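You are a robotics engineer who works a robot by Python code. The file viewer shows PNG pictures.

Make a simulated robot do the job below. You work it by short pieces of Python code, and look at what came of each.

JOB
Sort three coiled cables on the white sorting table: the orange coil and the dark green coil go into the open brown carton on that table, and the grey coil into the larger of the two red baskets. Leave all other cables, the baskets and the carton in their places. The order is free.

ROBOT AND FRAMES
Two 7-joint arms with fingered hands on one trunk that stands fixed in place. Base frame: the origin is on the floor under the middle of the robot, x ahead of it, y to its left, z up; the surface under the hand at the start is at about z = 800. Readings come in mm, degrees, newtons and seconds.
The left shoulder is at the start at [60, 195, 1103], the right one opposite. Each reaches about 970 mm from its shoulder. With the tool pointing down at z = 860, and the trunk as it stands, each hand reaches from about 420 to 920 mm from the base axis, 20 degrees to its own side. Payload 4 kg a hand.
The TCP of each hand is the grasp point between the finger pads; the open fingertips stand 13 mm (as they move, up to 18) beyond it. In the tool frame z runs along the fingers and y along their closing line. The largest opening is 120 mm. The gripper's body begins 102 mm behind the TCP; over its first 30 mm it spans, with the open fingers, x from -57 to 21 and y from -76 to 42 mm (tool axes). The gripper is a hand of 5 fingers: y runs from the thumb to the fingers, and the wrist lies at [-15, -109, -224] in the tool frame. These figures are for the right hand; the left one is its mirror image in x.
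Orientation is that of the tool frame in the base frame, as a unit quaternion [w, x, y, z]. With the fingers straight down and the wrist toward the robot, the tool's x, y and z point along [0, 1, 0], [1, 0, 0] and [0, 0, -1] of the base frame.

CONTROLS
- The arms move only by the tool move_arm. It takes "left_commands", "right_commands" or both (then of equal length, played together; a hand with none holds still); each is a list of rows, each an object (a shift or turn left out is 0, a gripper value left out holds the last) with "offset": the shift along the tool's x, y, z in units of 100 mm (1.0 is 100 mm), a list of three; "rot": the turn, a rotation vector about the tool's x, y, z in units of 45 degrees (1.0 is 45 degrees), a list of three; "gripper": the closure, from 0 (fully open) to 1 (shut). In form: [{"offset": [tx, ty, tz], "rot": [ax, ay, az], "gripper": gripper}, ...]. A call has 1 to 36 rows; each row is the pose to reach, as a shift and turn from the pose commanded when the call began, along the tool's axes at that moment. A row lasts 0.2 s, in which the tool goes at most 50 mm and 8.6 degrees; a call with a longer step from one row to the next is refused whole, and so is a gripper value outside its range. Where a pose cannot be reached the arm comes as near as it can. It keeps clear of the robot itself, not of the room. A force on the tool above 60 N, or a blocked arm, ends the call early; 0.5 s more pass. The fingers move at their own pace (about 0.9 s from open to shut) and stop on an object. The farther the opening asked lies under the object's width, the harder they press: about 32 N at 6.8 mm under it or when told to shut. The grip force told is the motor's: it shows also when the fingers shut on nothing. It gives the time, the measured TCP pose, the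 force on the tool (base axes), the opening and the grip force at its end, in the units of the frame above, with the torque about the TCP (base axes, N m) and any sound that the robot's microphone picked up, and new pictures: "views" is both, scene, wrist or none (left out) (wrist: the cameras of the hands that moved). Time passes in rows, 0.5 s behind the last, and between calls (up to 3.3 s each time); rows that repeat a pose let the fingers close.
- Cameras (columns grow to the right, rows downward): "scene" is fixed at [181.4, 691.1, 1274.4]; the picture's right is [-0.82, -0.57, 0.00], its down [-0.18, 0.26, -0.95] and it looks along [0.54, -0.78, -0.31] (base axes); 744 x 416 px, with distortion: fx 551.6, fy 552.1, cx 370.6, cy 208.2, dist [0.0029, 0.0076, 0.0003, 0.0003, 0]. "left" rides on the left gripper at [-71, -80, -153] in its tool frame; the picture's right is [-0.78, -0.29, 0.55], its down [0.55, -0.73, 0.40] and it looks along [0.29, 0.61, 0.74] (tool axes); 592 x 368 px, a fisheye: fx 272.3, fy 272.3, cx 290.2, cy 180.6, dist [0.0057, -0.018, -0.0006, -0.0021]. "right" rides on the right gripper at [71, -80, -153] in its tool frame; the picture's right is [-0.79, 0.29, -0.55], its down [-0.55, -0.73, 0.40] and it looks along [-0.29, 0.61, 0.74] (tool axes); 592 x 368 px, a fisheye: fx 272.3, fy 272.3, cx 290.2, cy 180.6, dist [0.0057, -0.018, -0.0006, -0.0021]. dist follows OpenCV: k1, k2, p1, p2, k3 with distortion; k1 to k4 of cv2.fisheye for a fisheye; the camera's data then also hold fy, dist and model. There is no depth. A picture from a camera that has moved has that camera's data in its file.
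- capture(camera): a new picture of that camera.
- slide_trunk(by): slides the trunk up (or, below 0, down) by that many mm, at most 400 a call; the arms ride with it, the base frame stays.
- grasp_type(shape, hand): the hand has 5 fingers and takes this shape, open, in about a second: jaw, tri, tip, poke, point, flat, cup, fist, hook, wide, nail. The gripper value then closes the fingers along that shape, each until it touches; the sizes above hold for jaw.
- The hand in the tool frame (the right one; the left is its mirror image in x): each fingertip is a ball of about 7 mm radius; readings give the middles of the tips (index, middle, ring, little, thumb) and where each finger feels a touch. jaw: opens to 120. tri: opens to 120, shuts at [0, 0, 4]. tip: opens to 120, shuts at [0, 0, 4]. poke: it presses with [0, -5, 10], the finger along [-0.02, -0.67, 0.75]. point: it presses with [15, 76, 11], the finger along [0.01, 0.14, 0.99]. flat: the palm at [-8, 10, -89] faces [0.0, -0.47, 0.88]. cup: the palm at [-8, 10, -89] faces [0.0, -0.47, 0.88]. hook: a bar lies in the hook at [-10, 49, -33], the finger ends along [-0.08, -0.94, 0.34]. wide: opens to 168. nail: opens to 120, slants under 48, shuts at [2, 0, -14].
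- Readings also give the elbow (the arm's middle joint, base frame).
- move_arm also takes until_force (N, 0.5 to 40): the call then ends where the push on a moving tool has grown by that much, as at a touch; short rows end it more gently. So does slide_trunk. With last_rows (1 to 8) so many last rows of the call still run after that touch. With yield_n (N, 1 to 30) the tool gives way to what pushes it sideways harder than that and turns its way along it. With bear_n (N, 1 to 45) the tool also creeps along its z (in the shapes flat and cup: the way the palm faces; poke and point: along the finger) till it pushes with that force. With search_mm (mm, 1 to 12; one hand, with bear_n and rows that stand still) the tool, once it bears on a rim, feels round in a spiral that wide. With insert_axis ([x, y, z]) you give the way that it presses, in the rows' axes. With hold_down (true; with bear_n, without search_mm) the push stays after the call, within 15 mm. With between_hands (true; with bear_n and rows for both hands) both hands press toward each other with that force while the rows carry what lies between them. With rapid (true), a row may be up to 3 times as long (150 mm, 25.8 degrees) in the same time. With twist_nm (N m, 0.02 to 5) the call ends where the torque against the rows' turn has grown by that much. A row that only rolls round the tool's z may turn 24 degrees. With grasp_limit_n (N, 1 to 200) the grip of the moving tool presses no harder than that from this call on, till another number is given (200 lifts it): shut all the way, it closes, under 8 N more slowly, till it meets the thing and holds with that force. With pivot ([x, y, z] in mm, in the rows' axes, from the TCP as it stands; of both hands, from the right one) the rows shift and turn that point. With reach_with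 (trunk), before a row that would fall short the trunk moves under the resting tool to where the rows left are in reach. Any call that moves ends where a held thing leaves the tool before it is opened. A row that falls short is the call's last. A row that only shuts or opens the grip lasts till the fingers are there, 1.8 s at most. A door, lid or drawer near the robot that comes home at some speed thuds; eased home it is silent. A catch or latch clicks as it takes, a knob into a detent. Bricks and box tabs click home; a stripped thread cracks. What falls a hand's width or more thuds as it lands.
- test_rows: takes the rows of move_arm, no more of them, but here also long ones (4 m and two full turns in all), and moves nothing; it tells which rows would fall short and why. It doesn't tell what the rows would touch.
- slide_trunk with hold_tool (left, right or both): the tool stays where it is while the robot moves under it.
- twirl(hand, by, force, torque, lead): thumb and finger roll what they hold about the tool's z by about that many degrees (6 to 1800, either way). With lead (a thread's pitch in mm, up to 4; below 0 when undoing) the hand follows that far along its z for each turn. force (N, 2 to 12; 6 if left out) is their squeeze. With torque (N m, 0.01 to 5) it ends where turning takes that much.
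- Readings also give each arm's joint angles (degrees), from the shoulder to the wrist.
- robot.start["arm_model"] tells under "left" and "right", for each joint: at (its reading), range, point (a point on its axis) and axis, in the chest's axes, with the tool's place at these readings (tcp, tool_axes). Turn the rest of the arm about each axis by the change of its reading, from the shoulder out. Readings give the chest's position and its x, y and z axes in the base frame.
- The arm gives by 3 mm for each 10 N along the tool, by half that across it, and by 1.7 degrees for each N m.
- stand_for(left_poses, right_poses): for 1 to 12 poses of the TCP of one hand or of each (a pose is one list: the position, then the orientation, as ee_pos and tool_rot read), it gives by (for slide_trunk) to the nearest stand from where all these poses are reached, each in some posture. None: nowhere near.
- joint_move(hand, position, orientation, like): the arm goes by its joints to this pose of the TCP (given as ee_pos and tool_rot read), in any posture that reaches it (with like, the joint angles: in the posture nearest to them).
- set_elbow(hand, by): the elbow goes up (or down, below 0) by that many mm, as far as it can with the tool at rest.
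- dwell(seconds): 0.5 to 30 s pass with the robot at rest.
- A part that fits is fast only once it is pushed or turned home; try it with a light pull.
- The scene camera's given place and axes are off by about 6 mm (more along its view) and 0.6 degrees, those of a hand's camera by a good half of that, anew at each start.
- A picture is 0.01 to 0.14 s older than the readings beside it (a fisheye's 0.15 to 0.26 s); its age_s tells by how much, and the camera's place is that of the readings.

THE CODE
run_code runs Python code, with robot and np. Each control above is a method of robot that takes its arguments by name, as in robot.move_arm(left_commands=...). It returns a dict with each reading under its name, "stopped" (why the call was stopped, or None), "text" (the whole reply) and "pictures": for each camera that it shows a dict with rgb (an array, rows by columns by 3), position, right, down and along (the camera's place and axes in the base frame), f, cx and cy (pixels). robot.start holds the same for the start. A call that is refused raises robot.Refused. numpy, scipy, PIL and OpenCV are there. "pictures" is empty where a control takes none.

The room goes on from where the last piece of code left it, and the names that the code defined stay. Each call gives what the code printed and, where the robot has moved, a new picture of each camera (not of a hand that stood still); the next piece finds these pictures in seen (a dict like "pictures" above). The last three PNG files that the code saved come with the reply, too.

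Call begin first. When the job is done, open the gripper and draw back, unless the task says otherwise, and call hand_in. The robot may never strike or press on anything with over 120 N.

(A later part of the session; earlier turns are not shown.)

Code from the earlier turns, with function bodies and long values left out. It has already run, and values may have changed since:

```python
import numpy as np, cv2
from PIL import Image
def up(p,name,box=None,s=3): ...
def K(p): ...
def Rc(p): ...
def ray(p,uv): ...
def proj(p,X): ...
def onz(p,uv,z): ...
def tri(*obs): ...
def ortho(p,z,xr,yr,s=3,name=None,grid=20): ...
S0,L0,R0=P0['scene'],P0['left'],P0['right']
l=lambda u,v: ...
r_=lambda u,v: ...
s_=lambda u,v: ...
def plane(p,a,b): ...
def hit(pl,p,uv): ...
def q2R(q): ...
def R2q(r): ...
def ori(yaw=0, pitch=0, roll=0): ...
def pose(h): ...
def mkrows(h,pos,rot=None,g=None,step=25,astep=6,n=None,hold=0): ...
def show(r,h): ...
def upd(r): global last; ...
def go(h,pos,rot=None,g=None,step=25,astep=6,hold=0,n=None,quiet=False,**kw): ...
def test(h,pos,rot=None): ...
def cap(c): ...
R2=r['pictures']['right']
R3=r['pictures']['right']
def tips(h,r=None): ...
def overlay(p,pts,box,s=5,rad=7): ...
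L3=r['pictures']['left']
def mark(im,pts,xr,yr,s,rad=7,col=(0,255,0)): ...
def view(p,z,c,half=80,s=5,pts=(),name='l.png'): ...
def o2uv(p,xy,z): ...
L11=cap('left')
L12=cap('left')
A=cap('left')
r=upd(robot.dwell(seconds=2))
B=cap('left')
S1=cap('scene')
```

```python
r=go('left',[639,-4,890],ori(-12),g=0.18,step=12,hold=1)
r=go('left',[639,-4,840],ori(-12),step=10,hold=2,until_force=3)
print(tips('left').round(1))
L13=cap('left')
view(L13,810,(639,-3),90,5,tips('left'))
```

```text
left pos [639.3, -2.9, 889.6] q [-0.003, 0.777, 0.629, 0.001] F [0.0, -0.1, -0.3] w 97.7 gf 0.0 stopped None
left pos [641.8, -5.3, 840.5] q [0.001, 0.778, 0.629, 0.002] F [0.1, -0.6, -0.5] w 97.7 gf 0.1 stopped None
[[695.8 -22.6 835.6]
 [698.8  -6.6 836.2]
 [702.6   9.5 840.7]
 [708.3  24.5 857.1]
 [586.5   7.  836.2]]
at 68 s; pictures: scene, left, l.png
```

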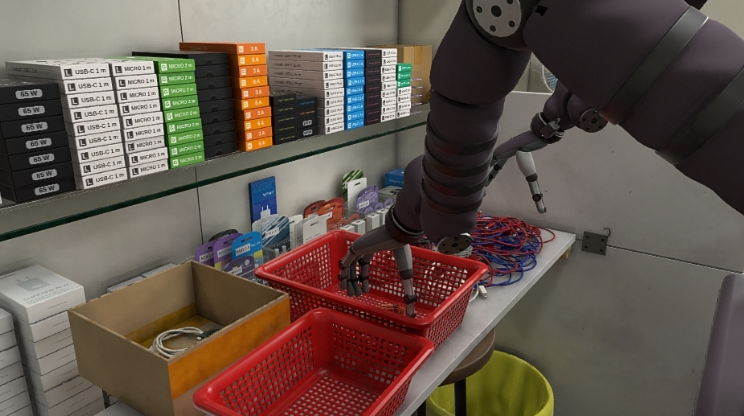

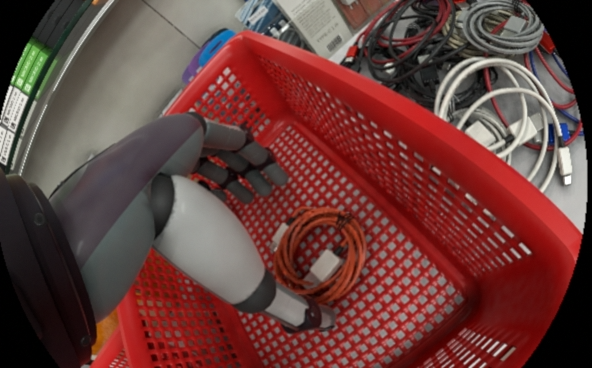

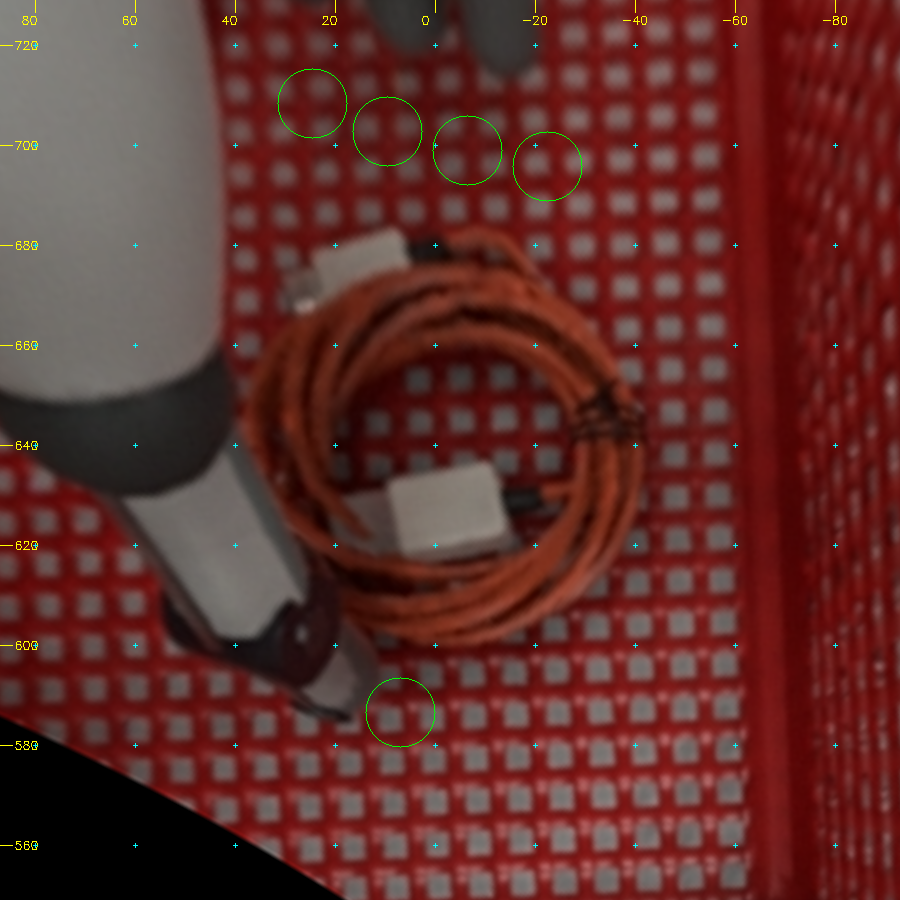

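```python
r=go('left',[638,-3.5,825],ori(-12),step=5,until_force=3,hold=1)
r=go('left',[638,-3.5,817.5],ori(-12),step=1.5,until_force=2.5,hold=1,views='wrist')
print(tips('left').round(1))
up(r['pictures']['left'],'l.png',(170,110,420,368),4)
```

```text
left pos [635.7, -1.6, 824.8] q [0.001, 0.778, 0.629, 0.002] F [-0.4, -0.4, -0.2] w 97.7 gf 0.1 stopped None
left pos [638.2, -3.3, 816.6] q [0.001, 0.775, 0.632, -0.003] F [0.2, -0.6, 1.2] w 97.7 gf 0.0 stopped None
[[692.3 -20.2 811.4]
 [695.2  -4.1 811.9]
 [698.9  12.  816.2]
 [704.5  27.2 832.5]
 [582.7   8.5 812.6]]
at 71 s; pictures: scene, left, l.png
```

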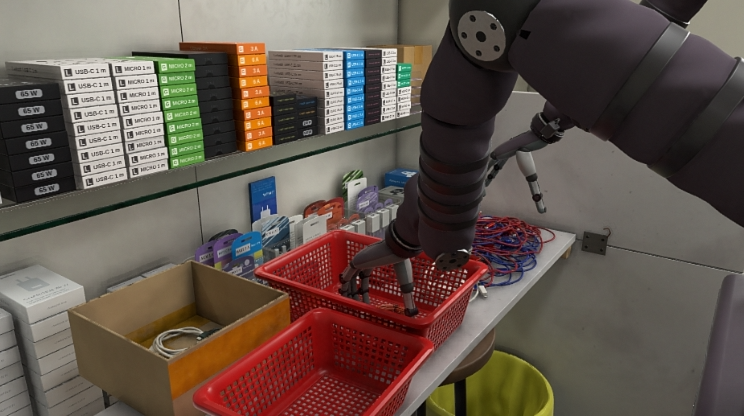

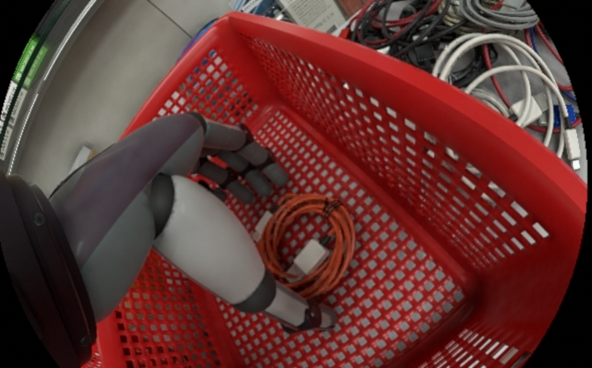

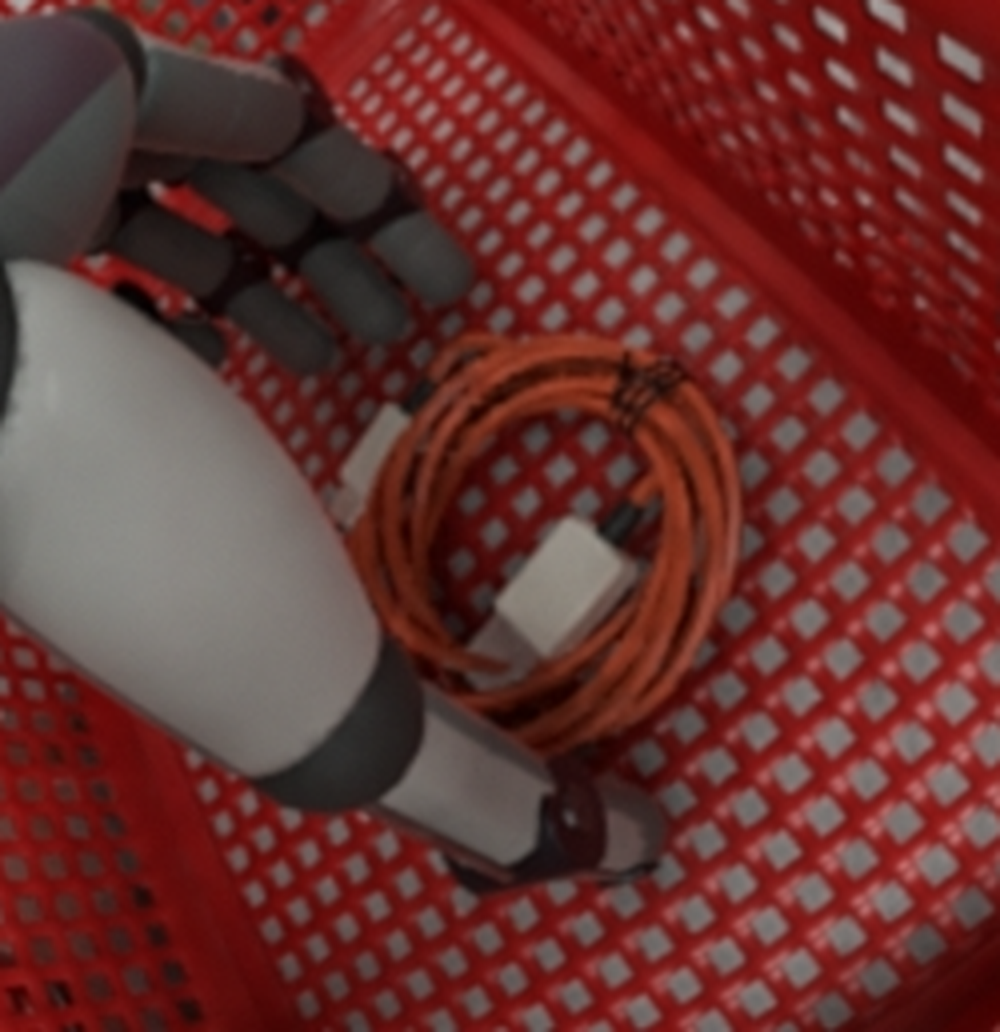

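```python
r=upd(robot.move_arm(left_commands=[{'gripper':g} for g in (0.23,0.27,0.31,0.35,0.4,0.45,0.5,0.55,0.55,0.55)],grasp_limit_n=10,views='wrist')); show(r,'left')
print(r['left_fingertips'])
if 68<r['left_gripper_width']<88 and r['left_grip_force']>7:
    r=go('left',[638,-3,852],ori(-12),step=5,hold=2,views='wrist')
up(r['pictures']['left'],'l.png',(170,110,420,368),4)
```

```text
left pos [638.3, -3.6, 816.4] q [0.001, 0.775, 0.632, -0.003] F [1.0, -0.1, 0.1] w 70.5 gf 9.9 stopped None
    left_touch [[-5.3, 38.3, 4.8], [15.4, 39.0, 4.0], [24.9, 36.5, 4.0], None, [0.1, -38.3, 4.7]]
[[-6.2, 42.6, 4.0], [10.6, 42.1, 3.5], [26.6, 40.0, -0.4], [41.5, 40.7, -14.9], [-0.4, -42.4, 4.1]]
left pos [636.3, -2.1, 852.0] q [0.002, 0.778, 0.628, 0.001] F [0.1, -1.1, -0.3] w 70.4 gf 10.2 stopped None
    left_touch [[-5.6, 37.7, 5.2], [15.5, 38.4, 5.4], [25.1, 36.8, 3.6], None, [-0.1, -37.8, 5.0]]
at 77 s; pictures: scene, left, l.png
```

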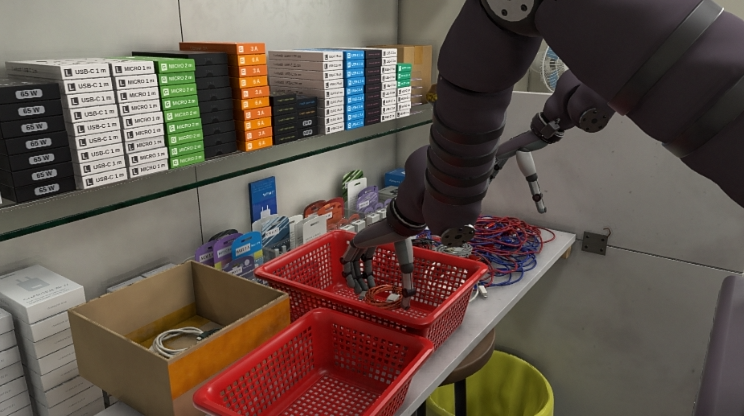

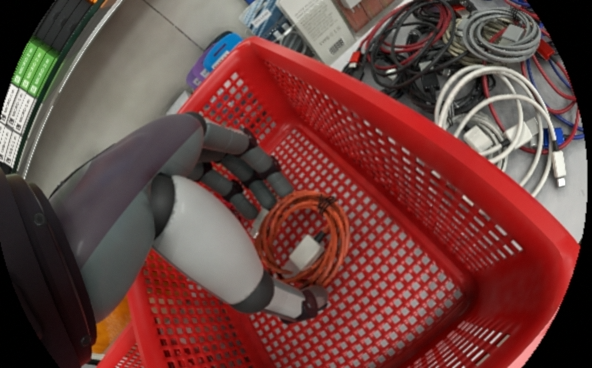

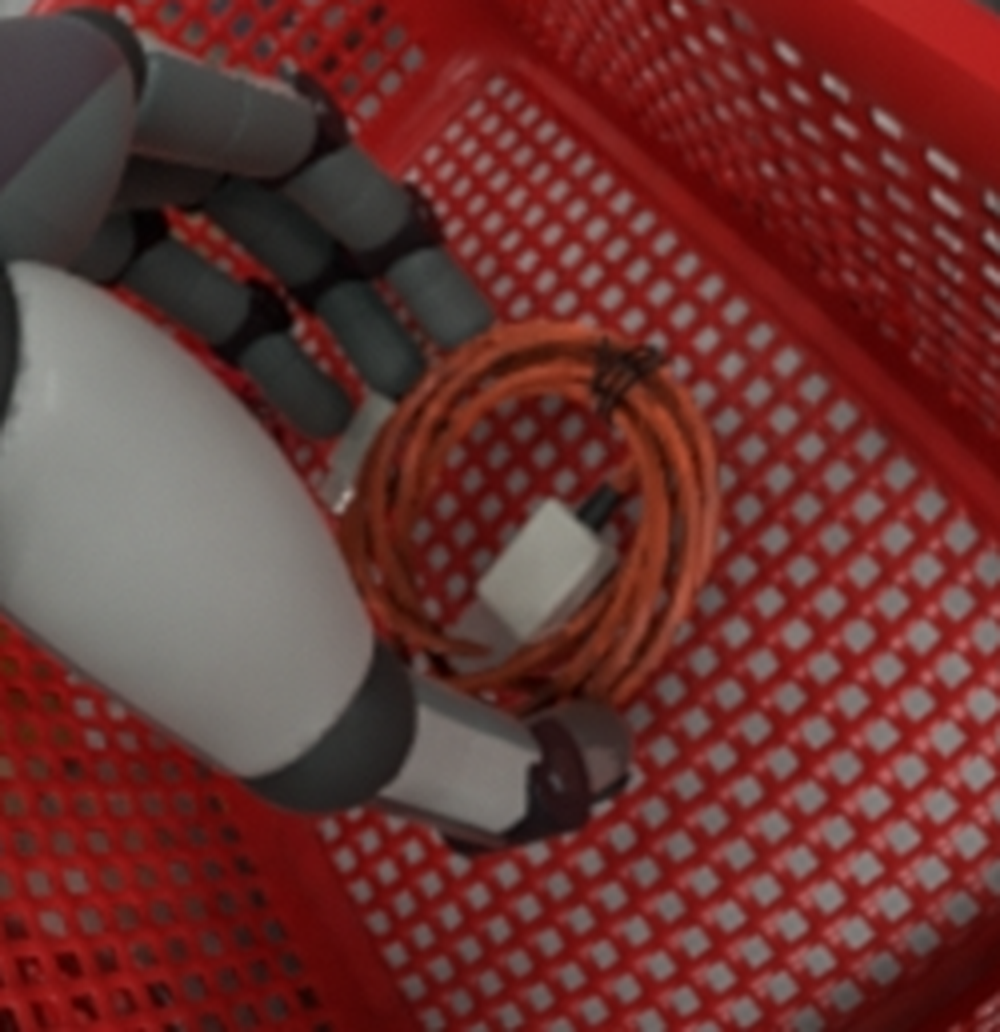

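```python
r=go('left',[638,-3,960],ori(-12),step=15)
r=go('left',[770,298,960],ori(0),step=18,hold=2)
L14=cap('left')
print(r['left_joint angles'],r['left_elbow'])
a=view(L14,820,(790,280),120,3.5,tips('left'),None); b=view(L14,906,(790,280),120,3.5,tips('left'),None)
Image.fromarray(np.hstack([a,b])).save('l.png')
```

```text
left pos [638.9, -4.1, 962.1] q [-0.002, 0.777, 0.629, 0.0] F [-0.7, 0.1, -0.1] w 69.8 gf 10.2 stopped None
    left_touch [[-3.7, 38.1, 5.7], [14.7, 37.7, 5.6], [25.2, 37.6, 4.4], None, [0.1, -37.0, 4.9]]
left pos [772.4, 297.3, 958.3] q [-0.002, 0.708, 0.706, -0.001] F [-0.1, 0.0, -0.2] w 70.5 gf 9.9 stopped None
    left_touch [[-4.2, 37.9, 5.3], [16.5, 38.9, 4.7], [24.7, 37.2, 4.3], None, [1.6, -38.4, 5.4]]
[14.5, 41.9, 16.0, 82.9, -58.2, 26.7, 33.4] [316.7, 328.9, 1308.9]
at 84 s; pictures: scene, left, l.png
```

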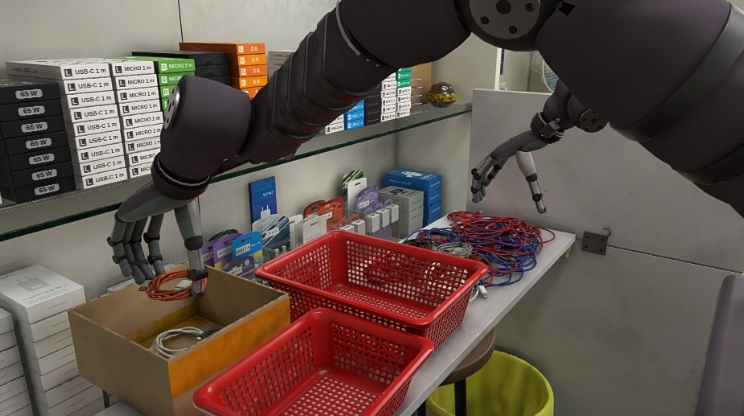

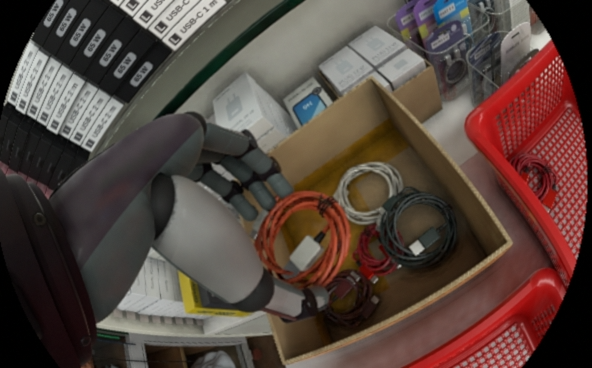

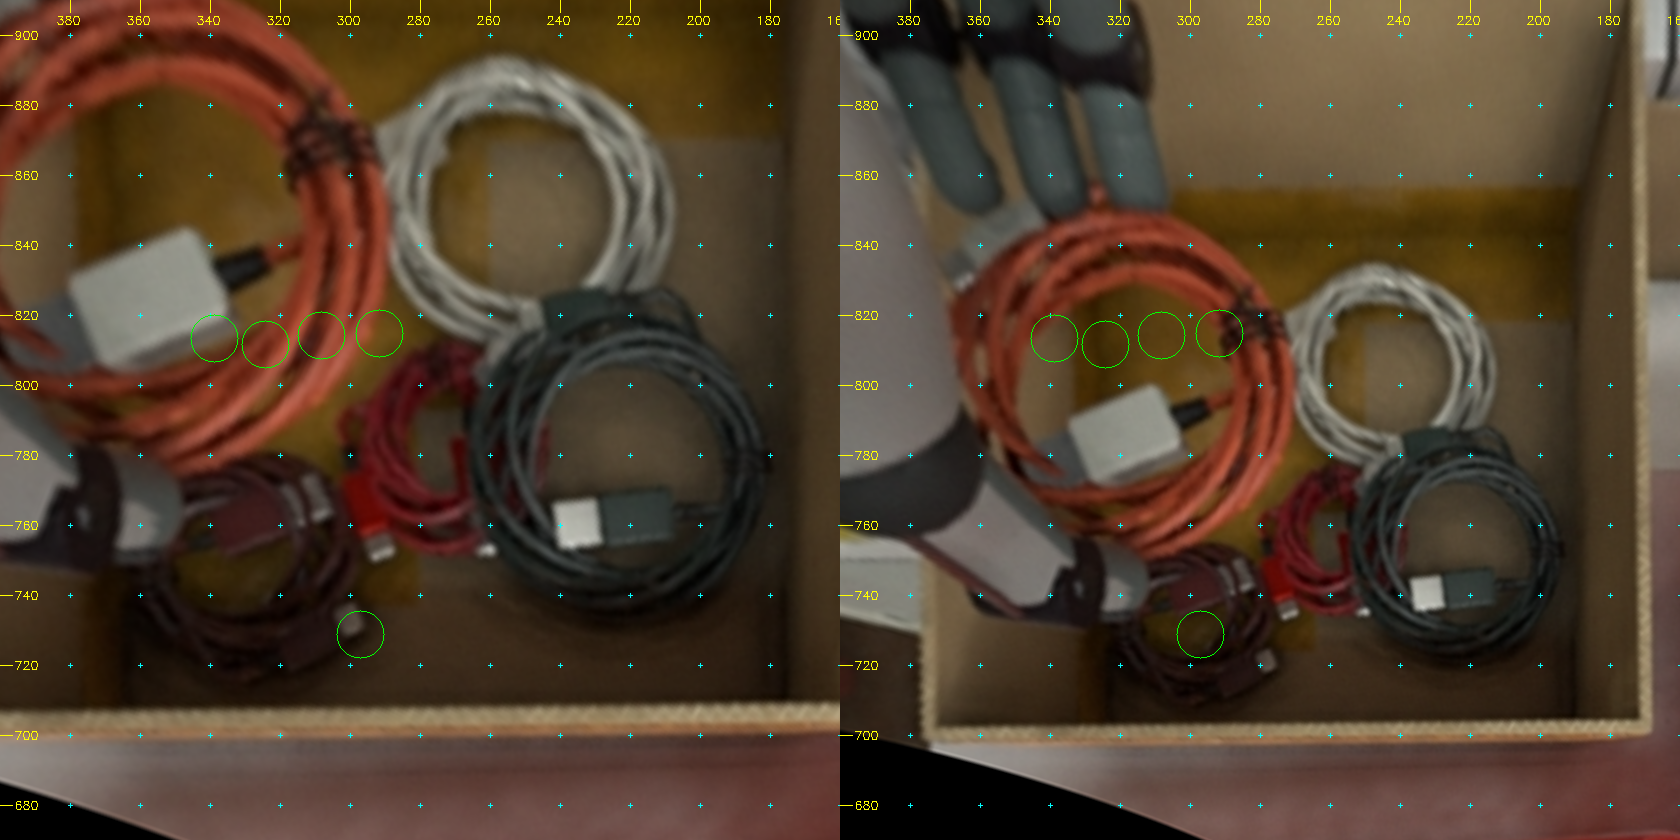

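```python
r=go('left',[772,301,860],ori(0),step=10,until_force=3,hold=1)
if r['stopped'] is None:
    r=go('left',[772,302,830],ori(0),step=2,until_force=2,views='wrist')
print(tips('left').round(1))
up(cap('left'),'l.png',(150,90,450,368),4)
```

```text
left pos [771.4, 303.3, 860.6] q [0.001, 0.705, 0.709, -0.002] F [0.1, -0.6, -0.5] w 70.5 gf 9.9 stopped None
    left_touch [[-4.1, 37.7, 5.7], [15.9, 39.1, 6.2], [26.7, 37.0, 6.3], None, [0.6, -37.6, 6.7]]
left pos [770.9, 301.7, 831.0] q [0.0, 0.708, 0.706, 0.003] F [0.1, 0.1, 1.8] w 69.8 gf 10.1 stopped stopped in row 16 (left hand): the force on the tool changed by as much as was asked; the commanded pose now lies on the row's line, as far along as the tool got
    left_touch [[-5.2, 37.6, 6.0], [14.4, 39.3, 6.2], [25.6, 35.4, 4.8], None, [0.5, -38.0, 6.2]]
[[813.2 295.9 826.2]
 [812.7 312.6 825.6]
 [810.1 328.5 831.5]
 [811.7 343.  846.2]
 [727.7 302.  826.6]]
at 92 s; pictures: scene, left, l.png
```

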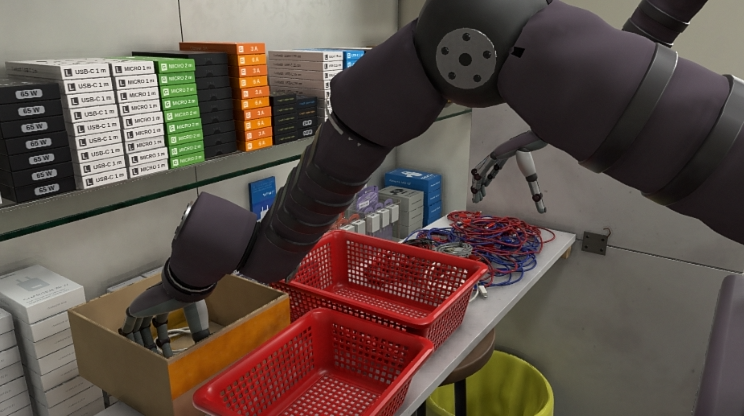

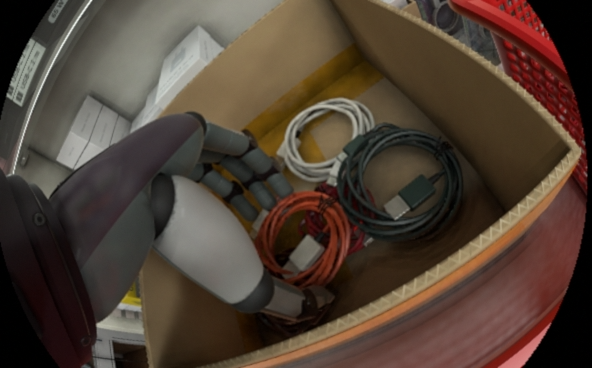

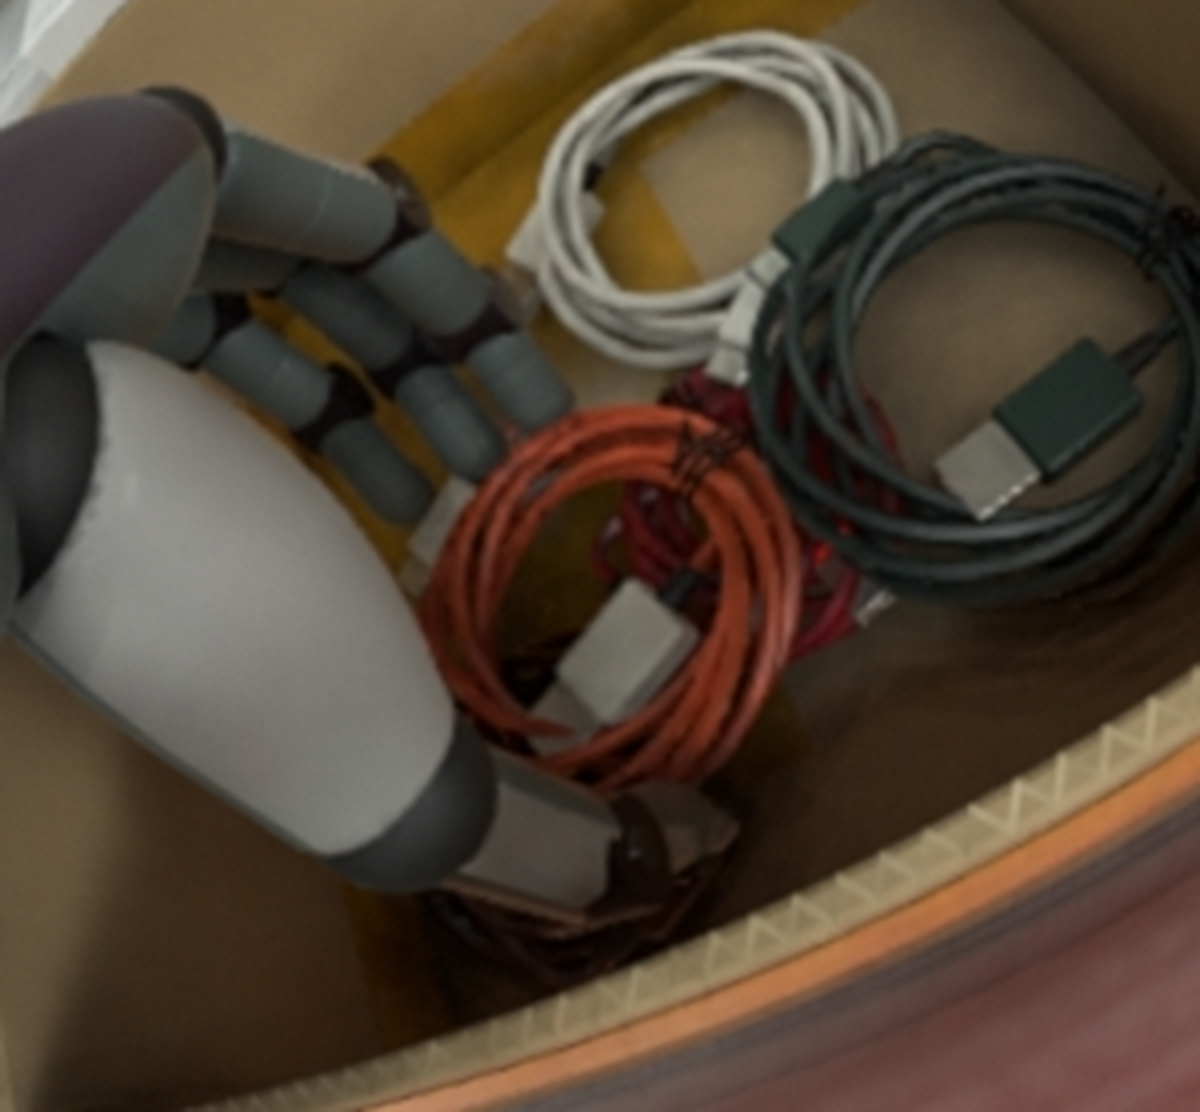

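```python
r=upd(robot.move_arm(left_commands=[{'offset':[0,0,-0.01],'gripper':g} for g in (0.42,0.37,0.32,0.27,0.27,0.27)])); show(r,'left')
r=go('left',[772,301,935],ori(),step=12)
r=go('left',[720,330,1000],ori(),step=20,hold=3)
L15=cap('left')
Image.fromarray(np.hstack([ortho(p,812,(660,940),(130,410),3,None,20) for p in (L3,L15)])).save('l.png')
r=go('left',[620,330,1080],ori(),step=25,g=0)
```

```text
left pos [770.9, 300.8, 830.7] q [0.001, 0.708, 0.706, 0.002] F [-0.9, -0.2, 0.3] w 89.2 gf 0.1 stopped None
left pos [772.4, 299.9, 935.6] q [0.001, 0.708, 0.706, 0.002] F [0.1, -0.3, -0.1] w 89.2 gf 0.1 stopped None
left pos [721.8, 330.2, 1002.5] q [0.001, 0.705, 0.709, -0.004] F [0.6, 0.1, -0.6] w 89.2 gf 0.1 stopped None
left pos [616.0, 329.8, 1077.3] q [-0.001, 0.709, 0.706, 0.001] F [0.5, 0.4, -1.0] w 119.8 gf 0.0 stopped None
at 100 s; pictures: scene, left, l.png
```

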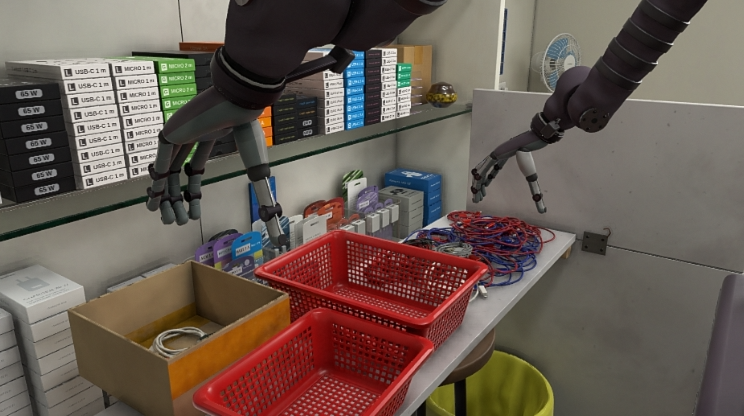

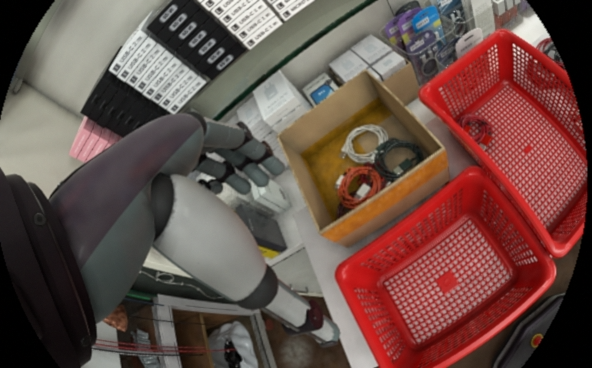

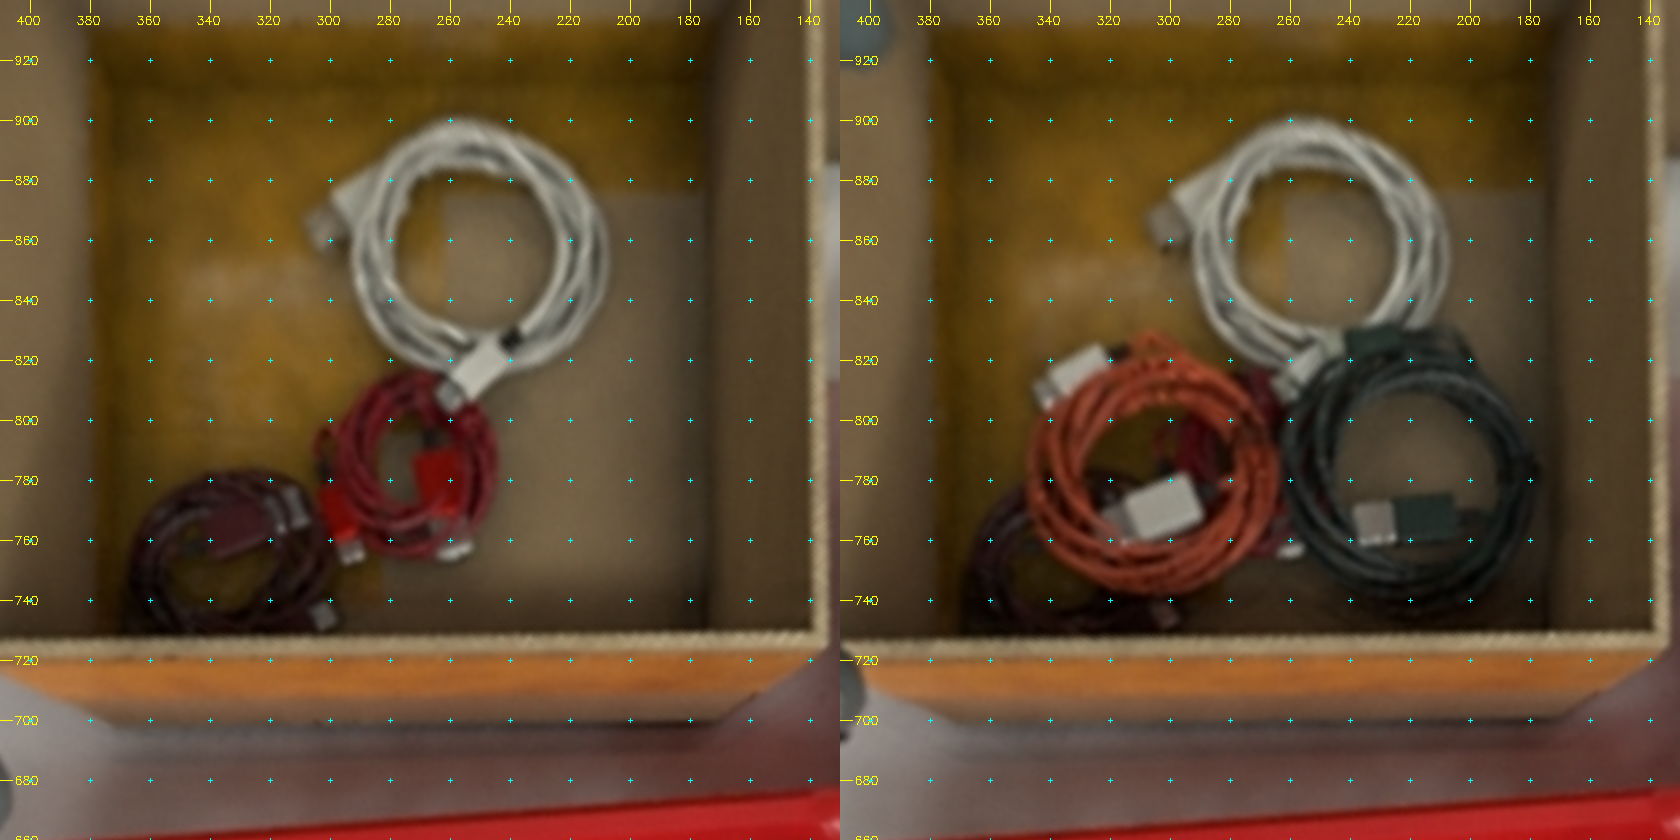

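```python
G=[]
for p in ([600,-300,925],[690,-300,925],[690,-240,935],[620,-225,935],[640,-360,935],[640,-290,915]):
    r=go('right',p,ori(),step=20,hold=3,quiet=True); G.append(cap('right'))
show(r,'right')
a=[ortho(p,845,(565,705),(-310,-170),4,None,20) for p in G]
Image.fromarray(np.vstack([np.hstack(a[:3]),np.hstack(a[3:])])).save('r.png')
```

```text
right pos [639.6, -292.8, 915.3] q [-0.001, 0.707, 0.707, -0.001] F [-0.3, 0.2, -0.1] w 119.9 gf 0.1 stopped None
at 111 s; pictures: scene, right, r.png
```

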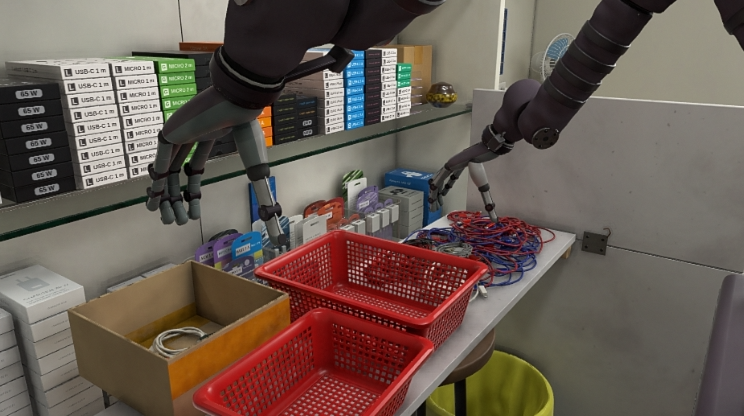

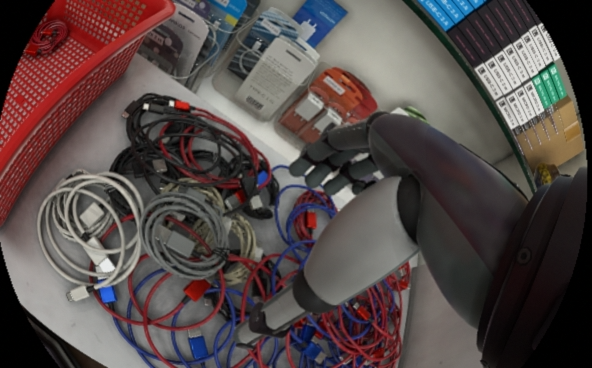

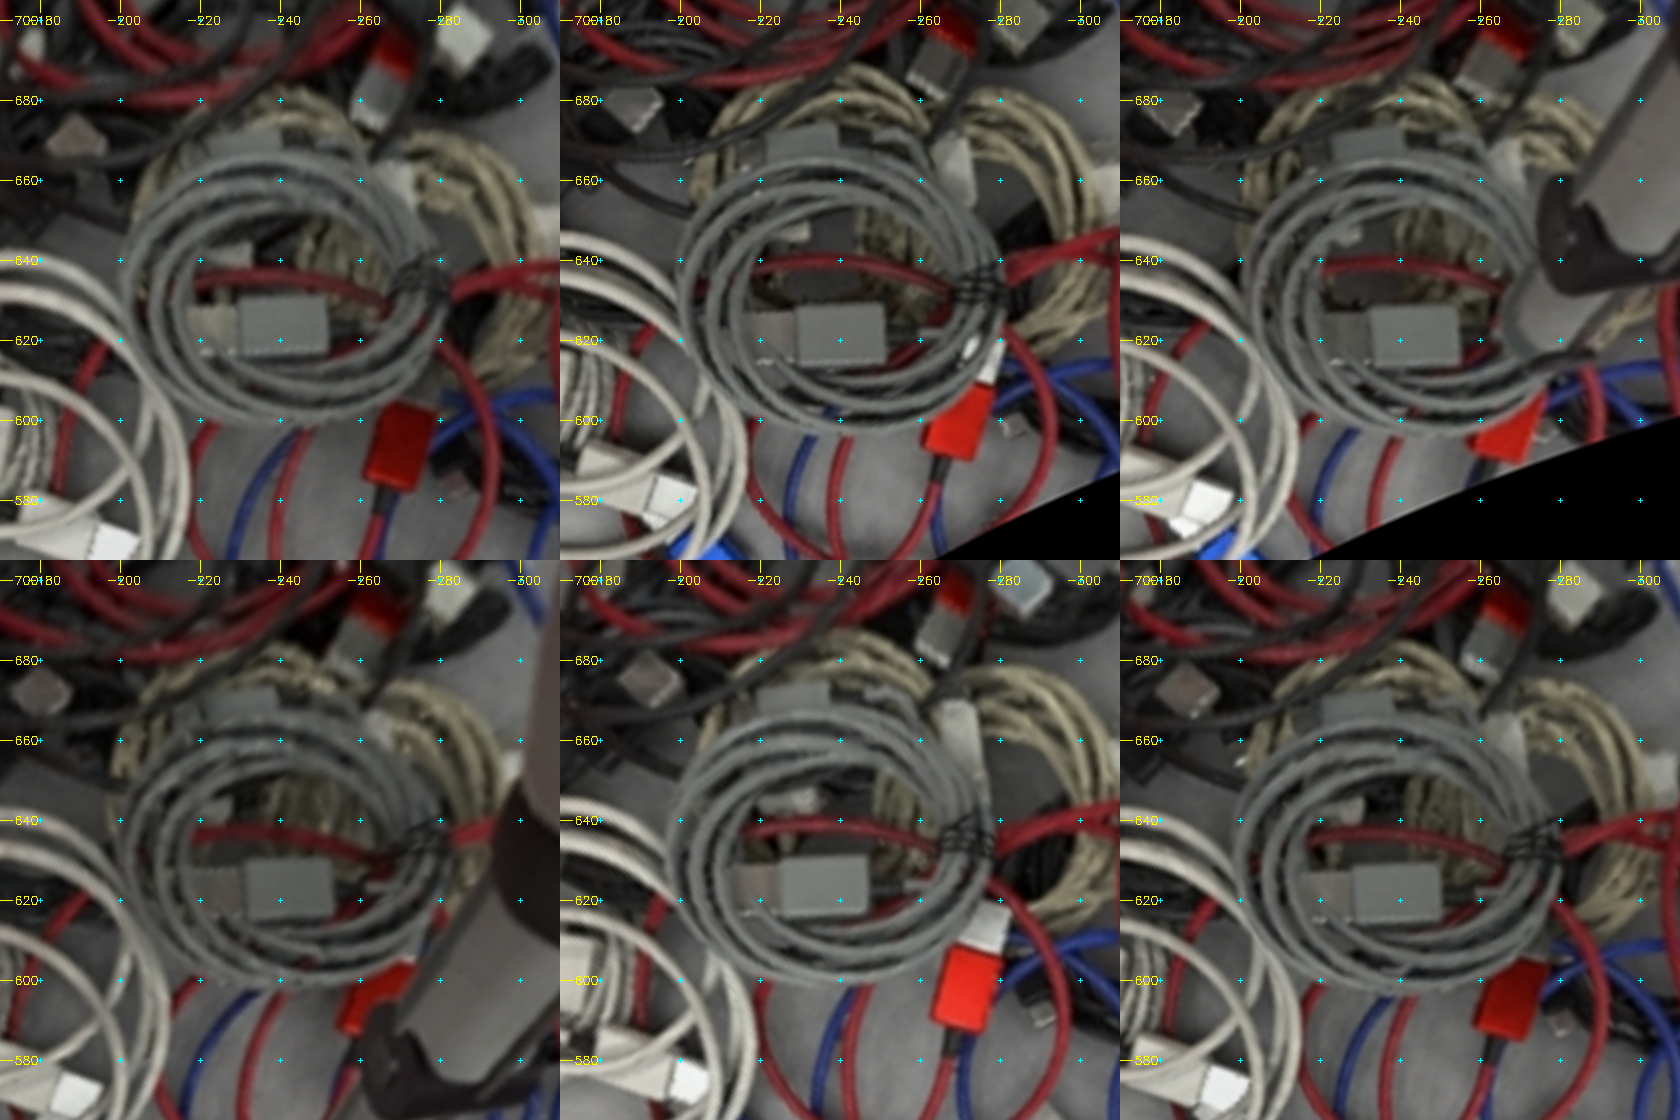

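```python
from scipy.ndimage import uniform_filter, gaussian_filter
xr=(570,710);yr=(-310,-170);s=2
zs=np.arange(796,875,1.0)
V=[G[0],G[1],G[4],G[5],G[3],R2,R3]
cost=[];cols=[]
for z in zs:
    ims=np.stack([ortho(p,z,xr,yr,s,None,0).astype(np.float32) for p in V])
    med=np.median(ims,0); d=np.abs(ims-med).sum(-1); d=np.sort(d,0)[:6].mean(0)
    cost.append(gaussian_filter(d,3)); cols.append(med)
cost=np.array(cost); k=cost.argmin(0); H=zs[k]
col=np.take_along_axis(np.array(cols),k[None,...,None],0)[0].astype(np.uint8)
hm=cv2.applyColorMap(np.clip((H-796)/(875-796)*255,0,255).astype(np.uint8),cv2.COLORMAP_TURBO)[...,::-1]
big=np.ascontiguousarray(np.hstack([cv2.resize(col,None,fx=3,fy=3,interpolation=cv2.INTER_CUBIC),cv2.resize(hm,None,fx=3,fy=3,interpolation=cv2.INTER_NEAREST)]))
for x in range(580,710,10):
    for y in range(-300,-170,10):
        i,j=int((xr[1]-x)*s),int((yr[1]-y)*s)
        cv2.putText(big,str(int(H[i,j])-800),(840+j*3-8,i*3+4),0,0.45,(0,0,0),1)
        cv2.drawMarker(big,(j*3,i*3),(0,255,255),cv2.MARKER_CROSS,4,1)
    cv2.putText(big,str(x),(0,i*3+4),0,0.45,(255,255,0),1)
for y in range(-300,-170,20): cv2.putText(big,str(y),(int((yr[1]-y)*s)*3-20,14),0,0.45,(255,255,0),1)
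Image.fromarray(big).save('r.png')
```

```text
at 111 s; pictures: r.png
```

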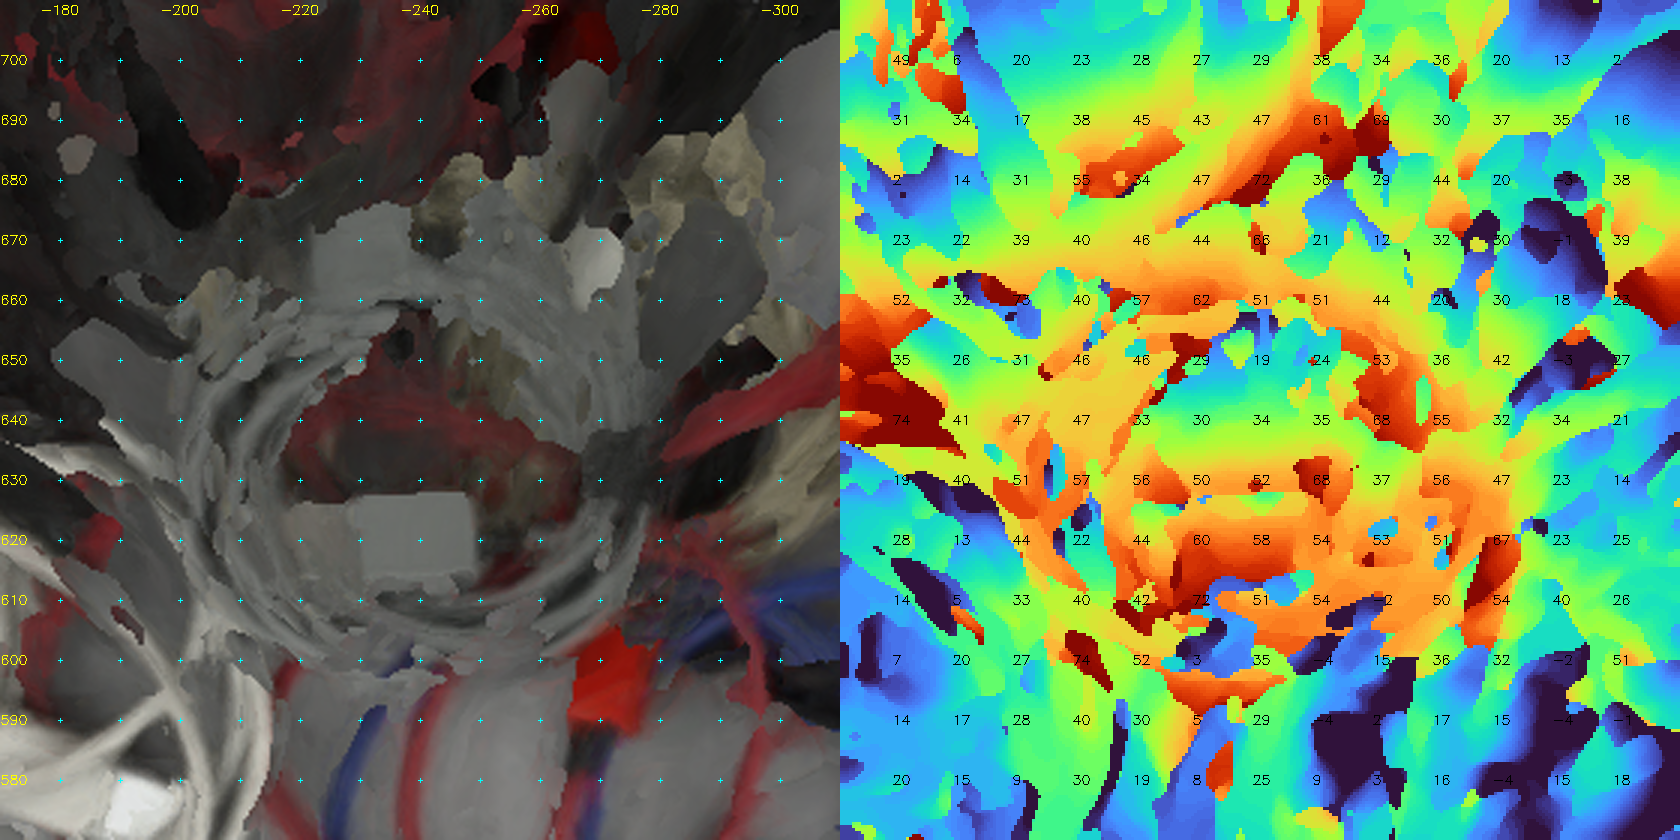

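```python
def g(i,u,v): return (G[i],o2uv(G[i],(705-v/4,-170-u/4),845))
print('big plug',tri(g(0,283,323),g(1,280,335),g(2,294,336),g(3,289,328),g(4,264,324),g(5,277,334)))
print('small plug',tri(g(0,245,143),g(1,241,142),g(2,250,143),g(3,241,142),g(4,235,137),g(5,237,146)))
print('red plug',tri(g(0,398,447),g(1,399,422),g(4,406,430),g(5,390,438)))
print('tie',tri(g(0,420,280),g(1,420,293),g(4,408,278),g(5,414,292)))
def nccz(c,hx,hy,V,zs=np.arange(800,875,1.0)):
    out=[]
    for z in zs:
        ims=np.stack([ortho(p,z,(c[0]-hx,c[0]+hx),(c[1]-hy,c[1]+hy),3,None,0).astype(np.float32) for p in V])
        f=(ims-ims.mean((1,2),keepdims=True)).reshape(len(V),-1); f/=np.linalg.norm(f,axis=1,keepdims=True)
        C=f@f.T; out.append((C.sum()-len(V))/(len(V)*(len(V)-1)))
    out=np.array(out); return zs[out.argmax()],round(float(out.max()),2)
V=[G[0],G[1],G[4],G[5],G[3]]
for n,c,hx,hy in [('near strands',(605,-240),6,14),('far strands',(659,-240),6,14),('left strands',(632,-208),12,8),('near-right',(612,-262),7,7),('near-left',(610,-218),7,7),('far-right',(652,-262),7,7),('far-left',(652,-215),7,7),('red in hole',(638,-238),4,12),('red near',(585,-241),8,5),('blue near',(588,-230),8,5),('red near2',(590,-218),6,4),('beige far',(682,-245),5,9),('beige right',(660,-297),10,8),('white',(590,-210),10,7),('black',(683,-228),5,7),('red right',(600,-292),10,5)]:
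    print(n,nccz(c,hx,hy,V))
up(G[4],'r.png',(100,120,270,290),7)
up(L13,'l.png',(400,0,560,130),7)
up(cap('scene'),'s.png',(400,205,520,300),10)
```

```text
big plug (array([ 620.1, -239.3,  855. ]), [1.1, 0.8, 1.0, 0.7, 1.6, 1.6])
small plug (array([ 668.3, -230.2,  847.8]), [1.2, 0.5, 1.5, 0.8, 1.3, 1.5])
red plug (array([ 598.5, -271.2,  831. ]), [1.0, 1.0, 1.4, 1.1])
tie (array([ 631.2, -272.8,  852.8]), [0.6, 0.6, 1.8, 1.9])
near strands (np.float64(855.0), 0.49)
far strands (np.float64(847.0), 0.6)
left strands (np.float64(855.0), 0.35)
near-right (np.float64(855.0), 0.53)
near-left (np.float64(856.0), 0.33)
far-right (np.float64(847.0), 0.48)
far-left (np.float64(848.0), 0.27)
red in hole (np.float64(837.0), 0.45)
red near (np.float64(827.0), 0.62)
blue near (np.float64(807.0), 0.49)
red near2 (np.float64(833.0), 0.68)
beige far (np.float64(847.0), 0.38)
beige right (np.float64(819.0), 0.63)
white (np.float64(832.0), 0.52)
black (np.float64(838.0), 0.44)
red right (np.float64(817.0), 0.32)
at 111 s; pictures: r.png, l.png, s.png
```

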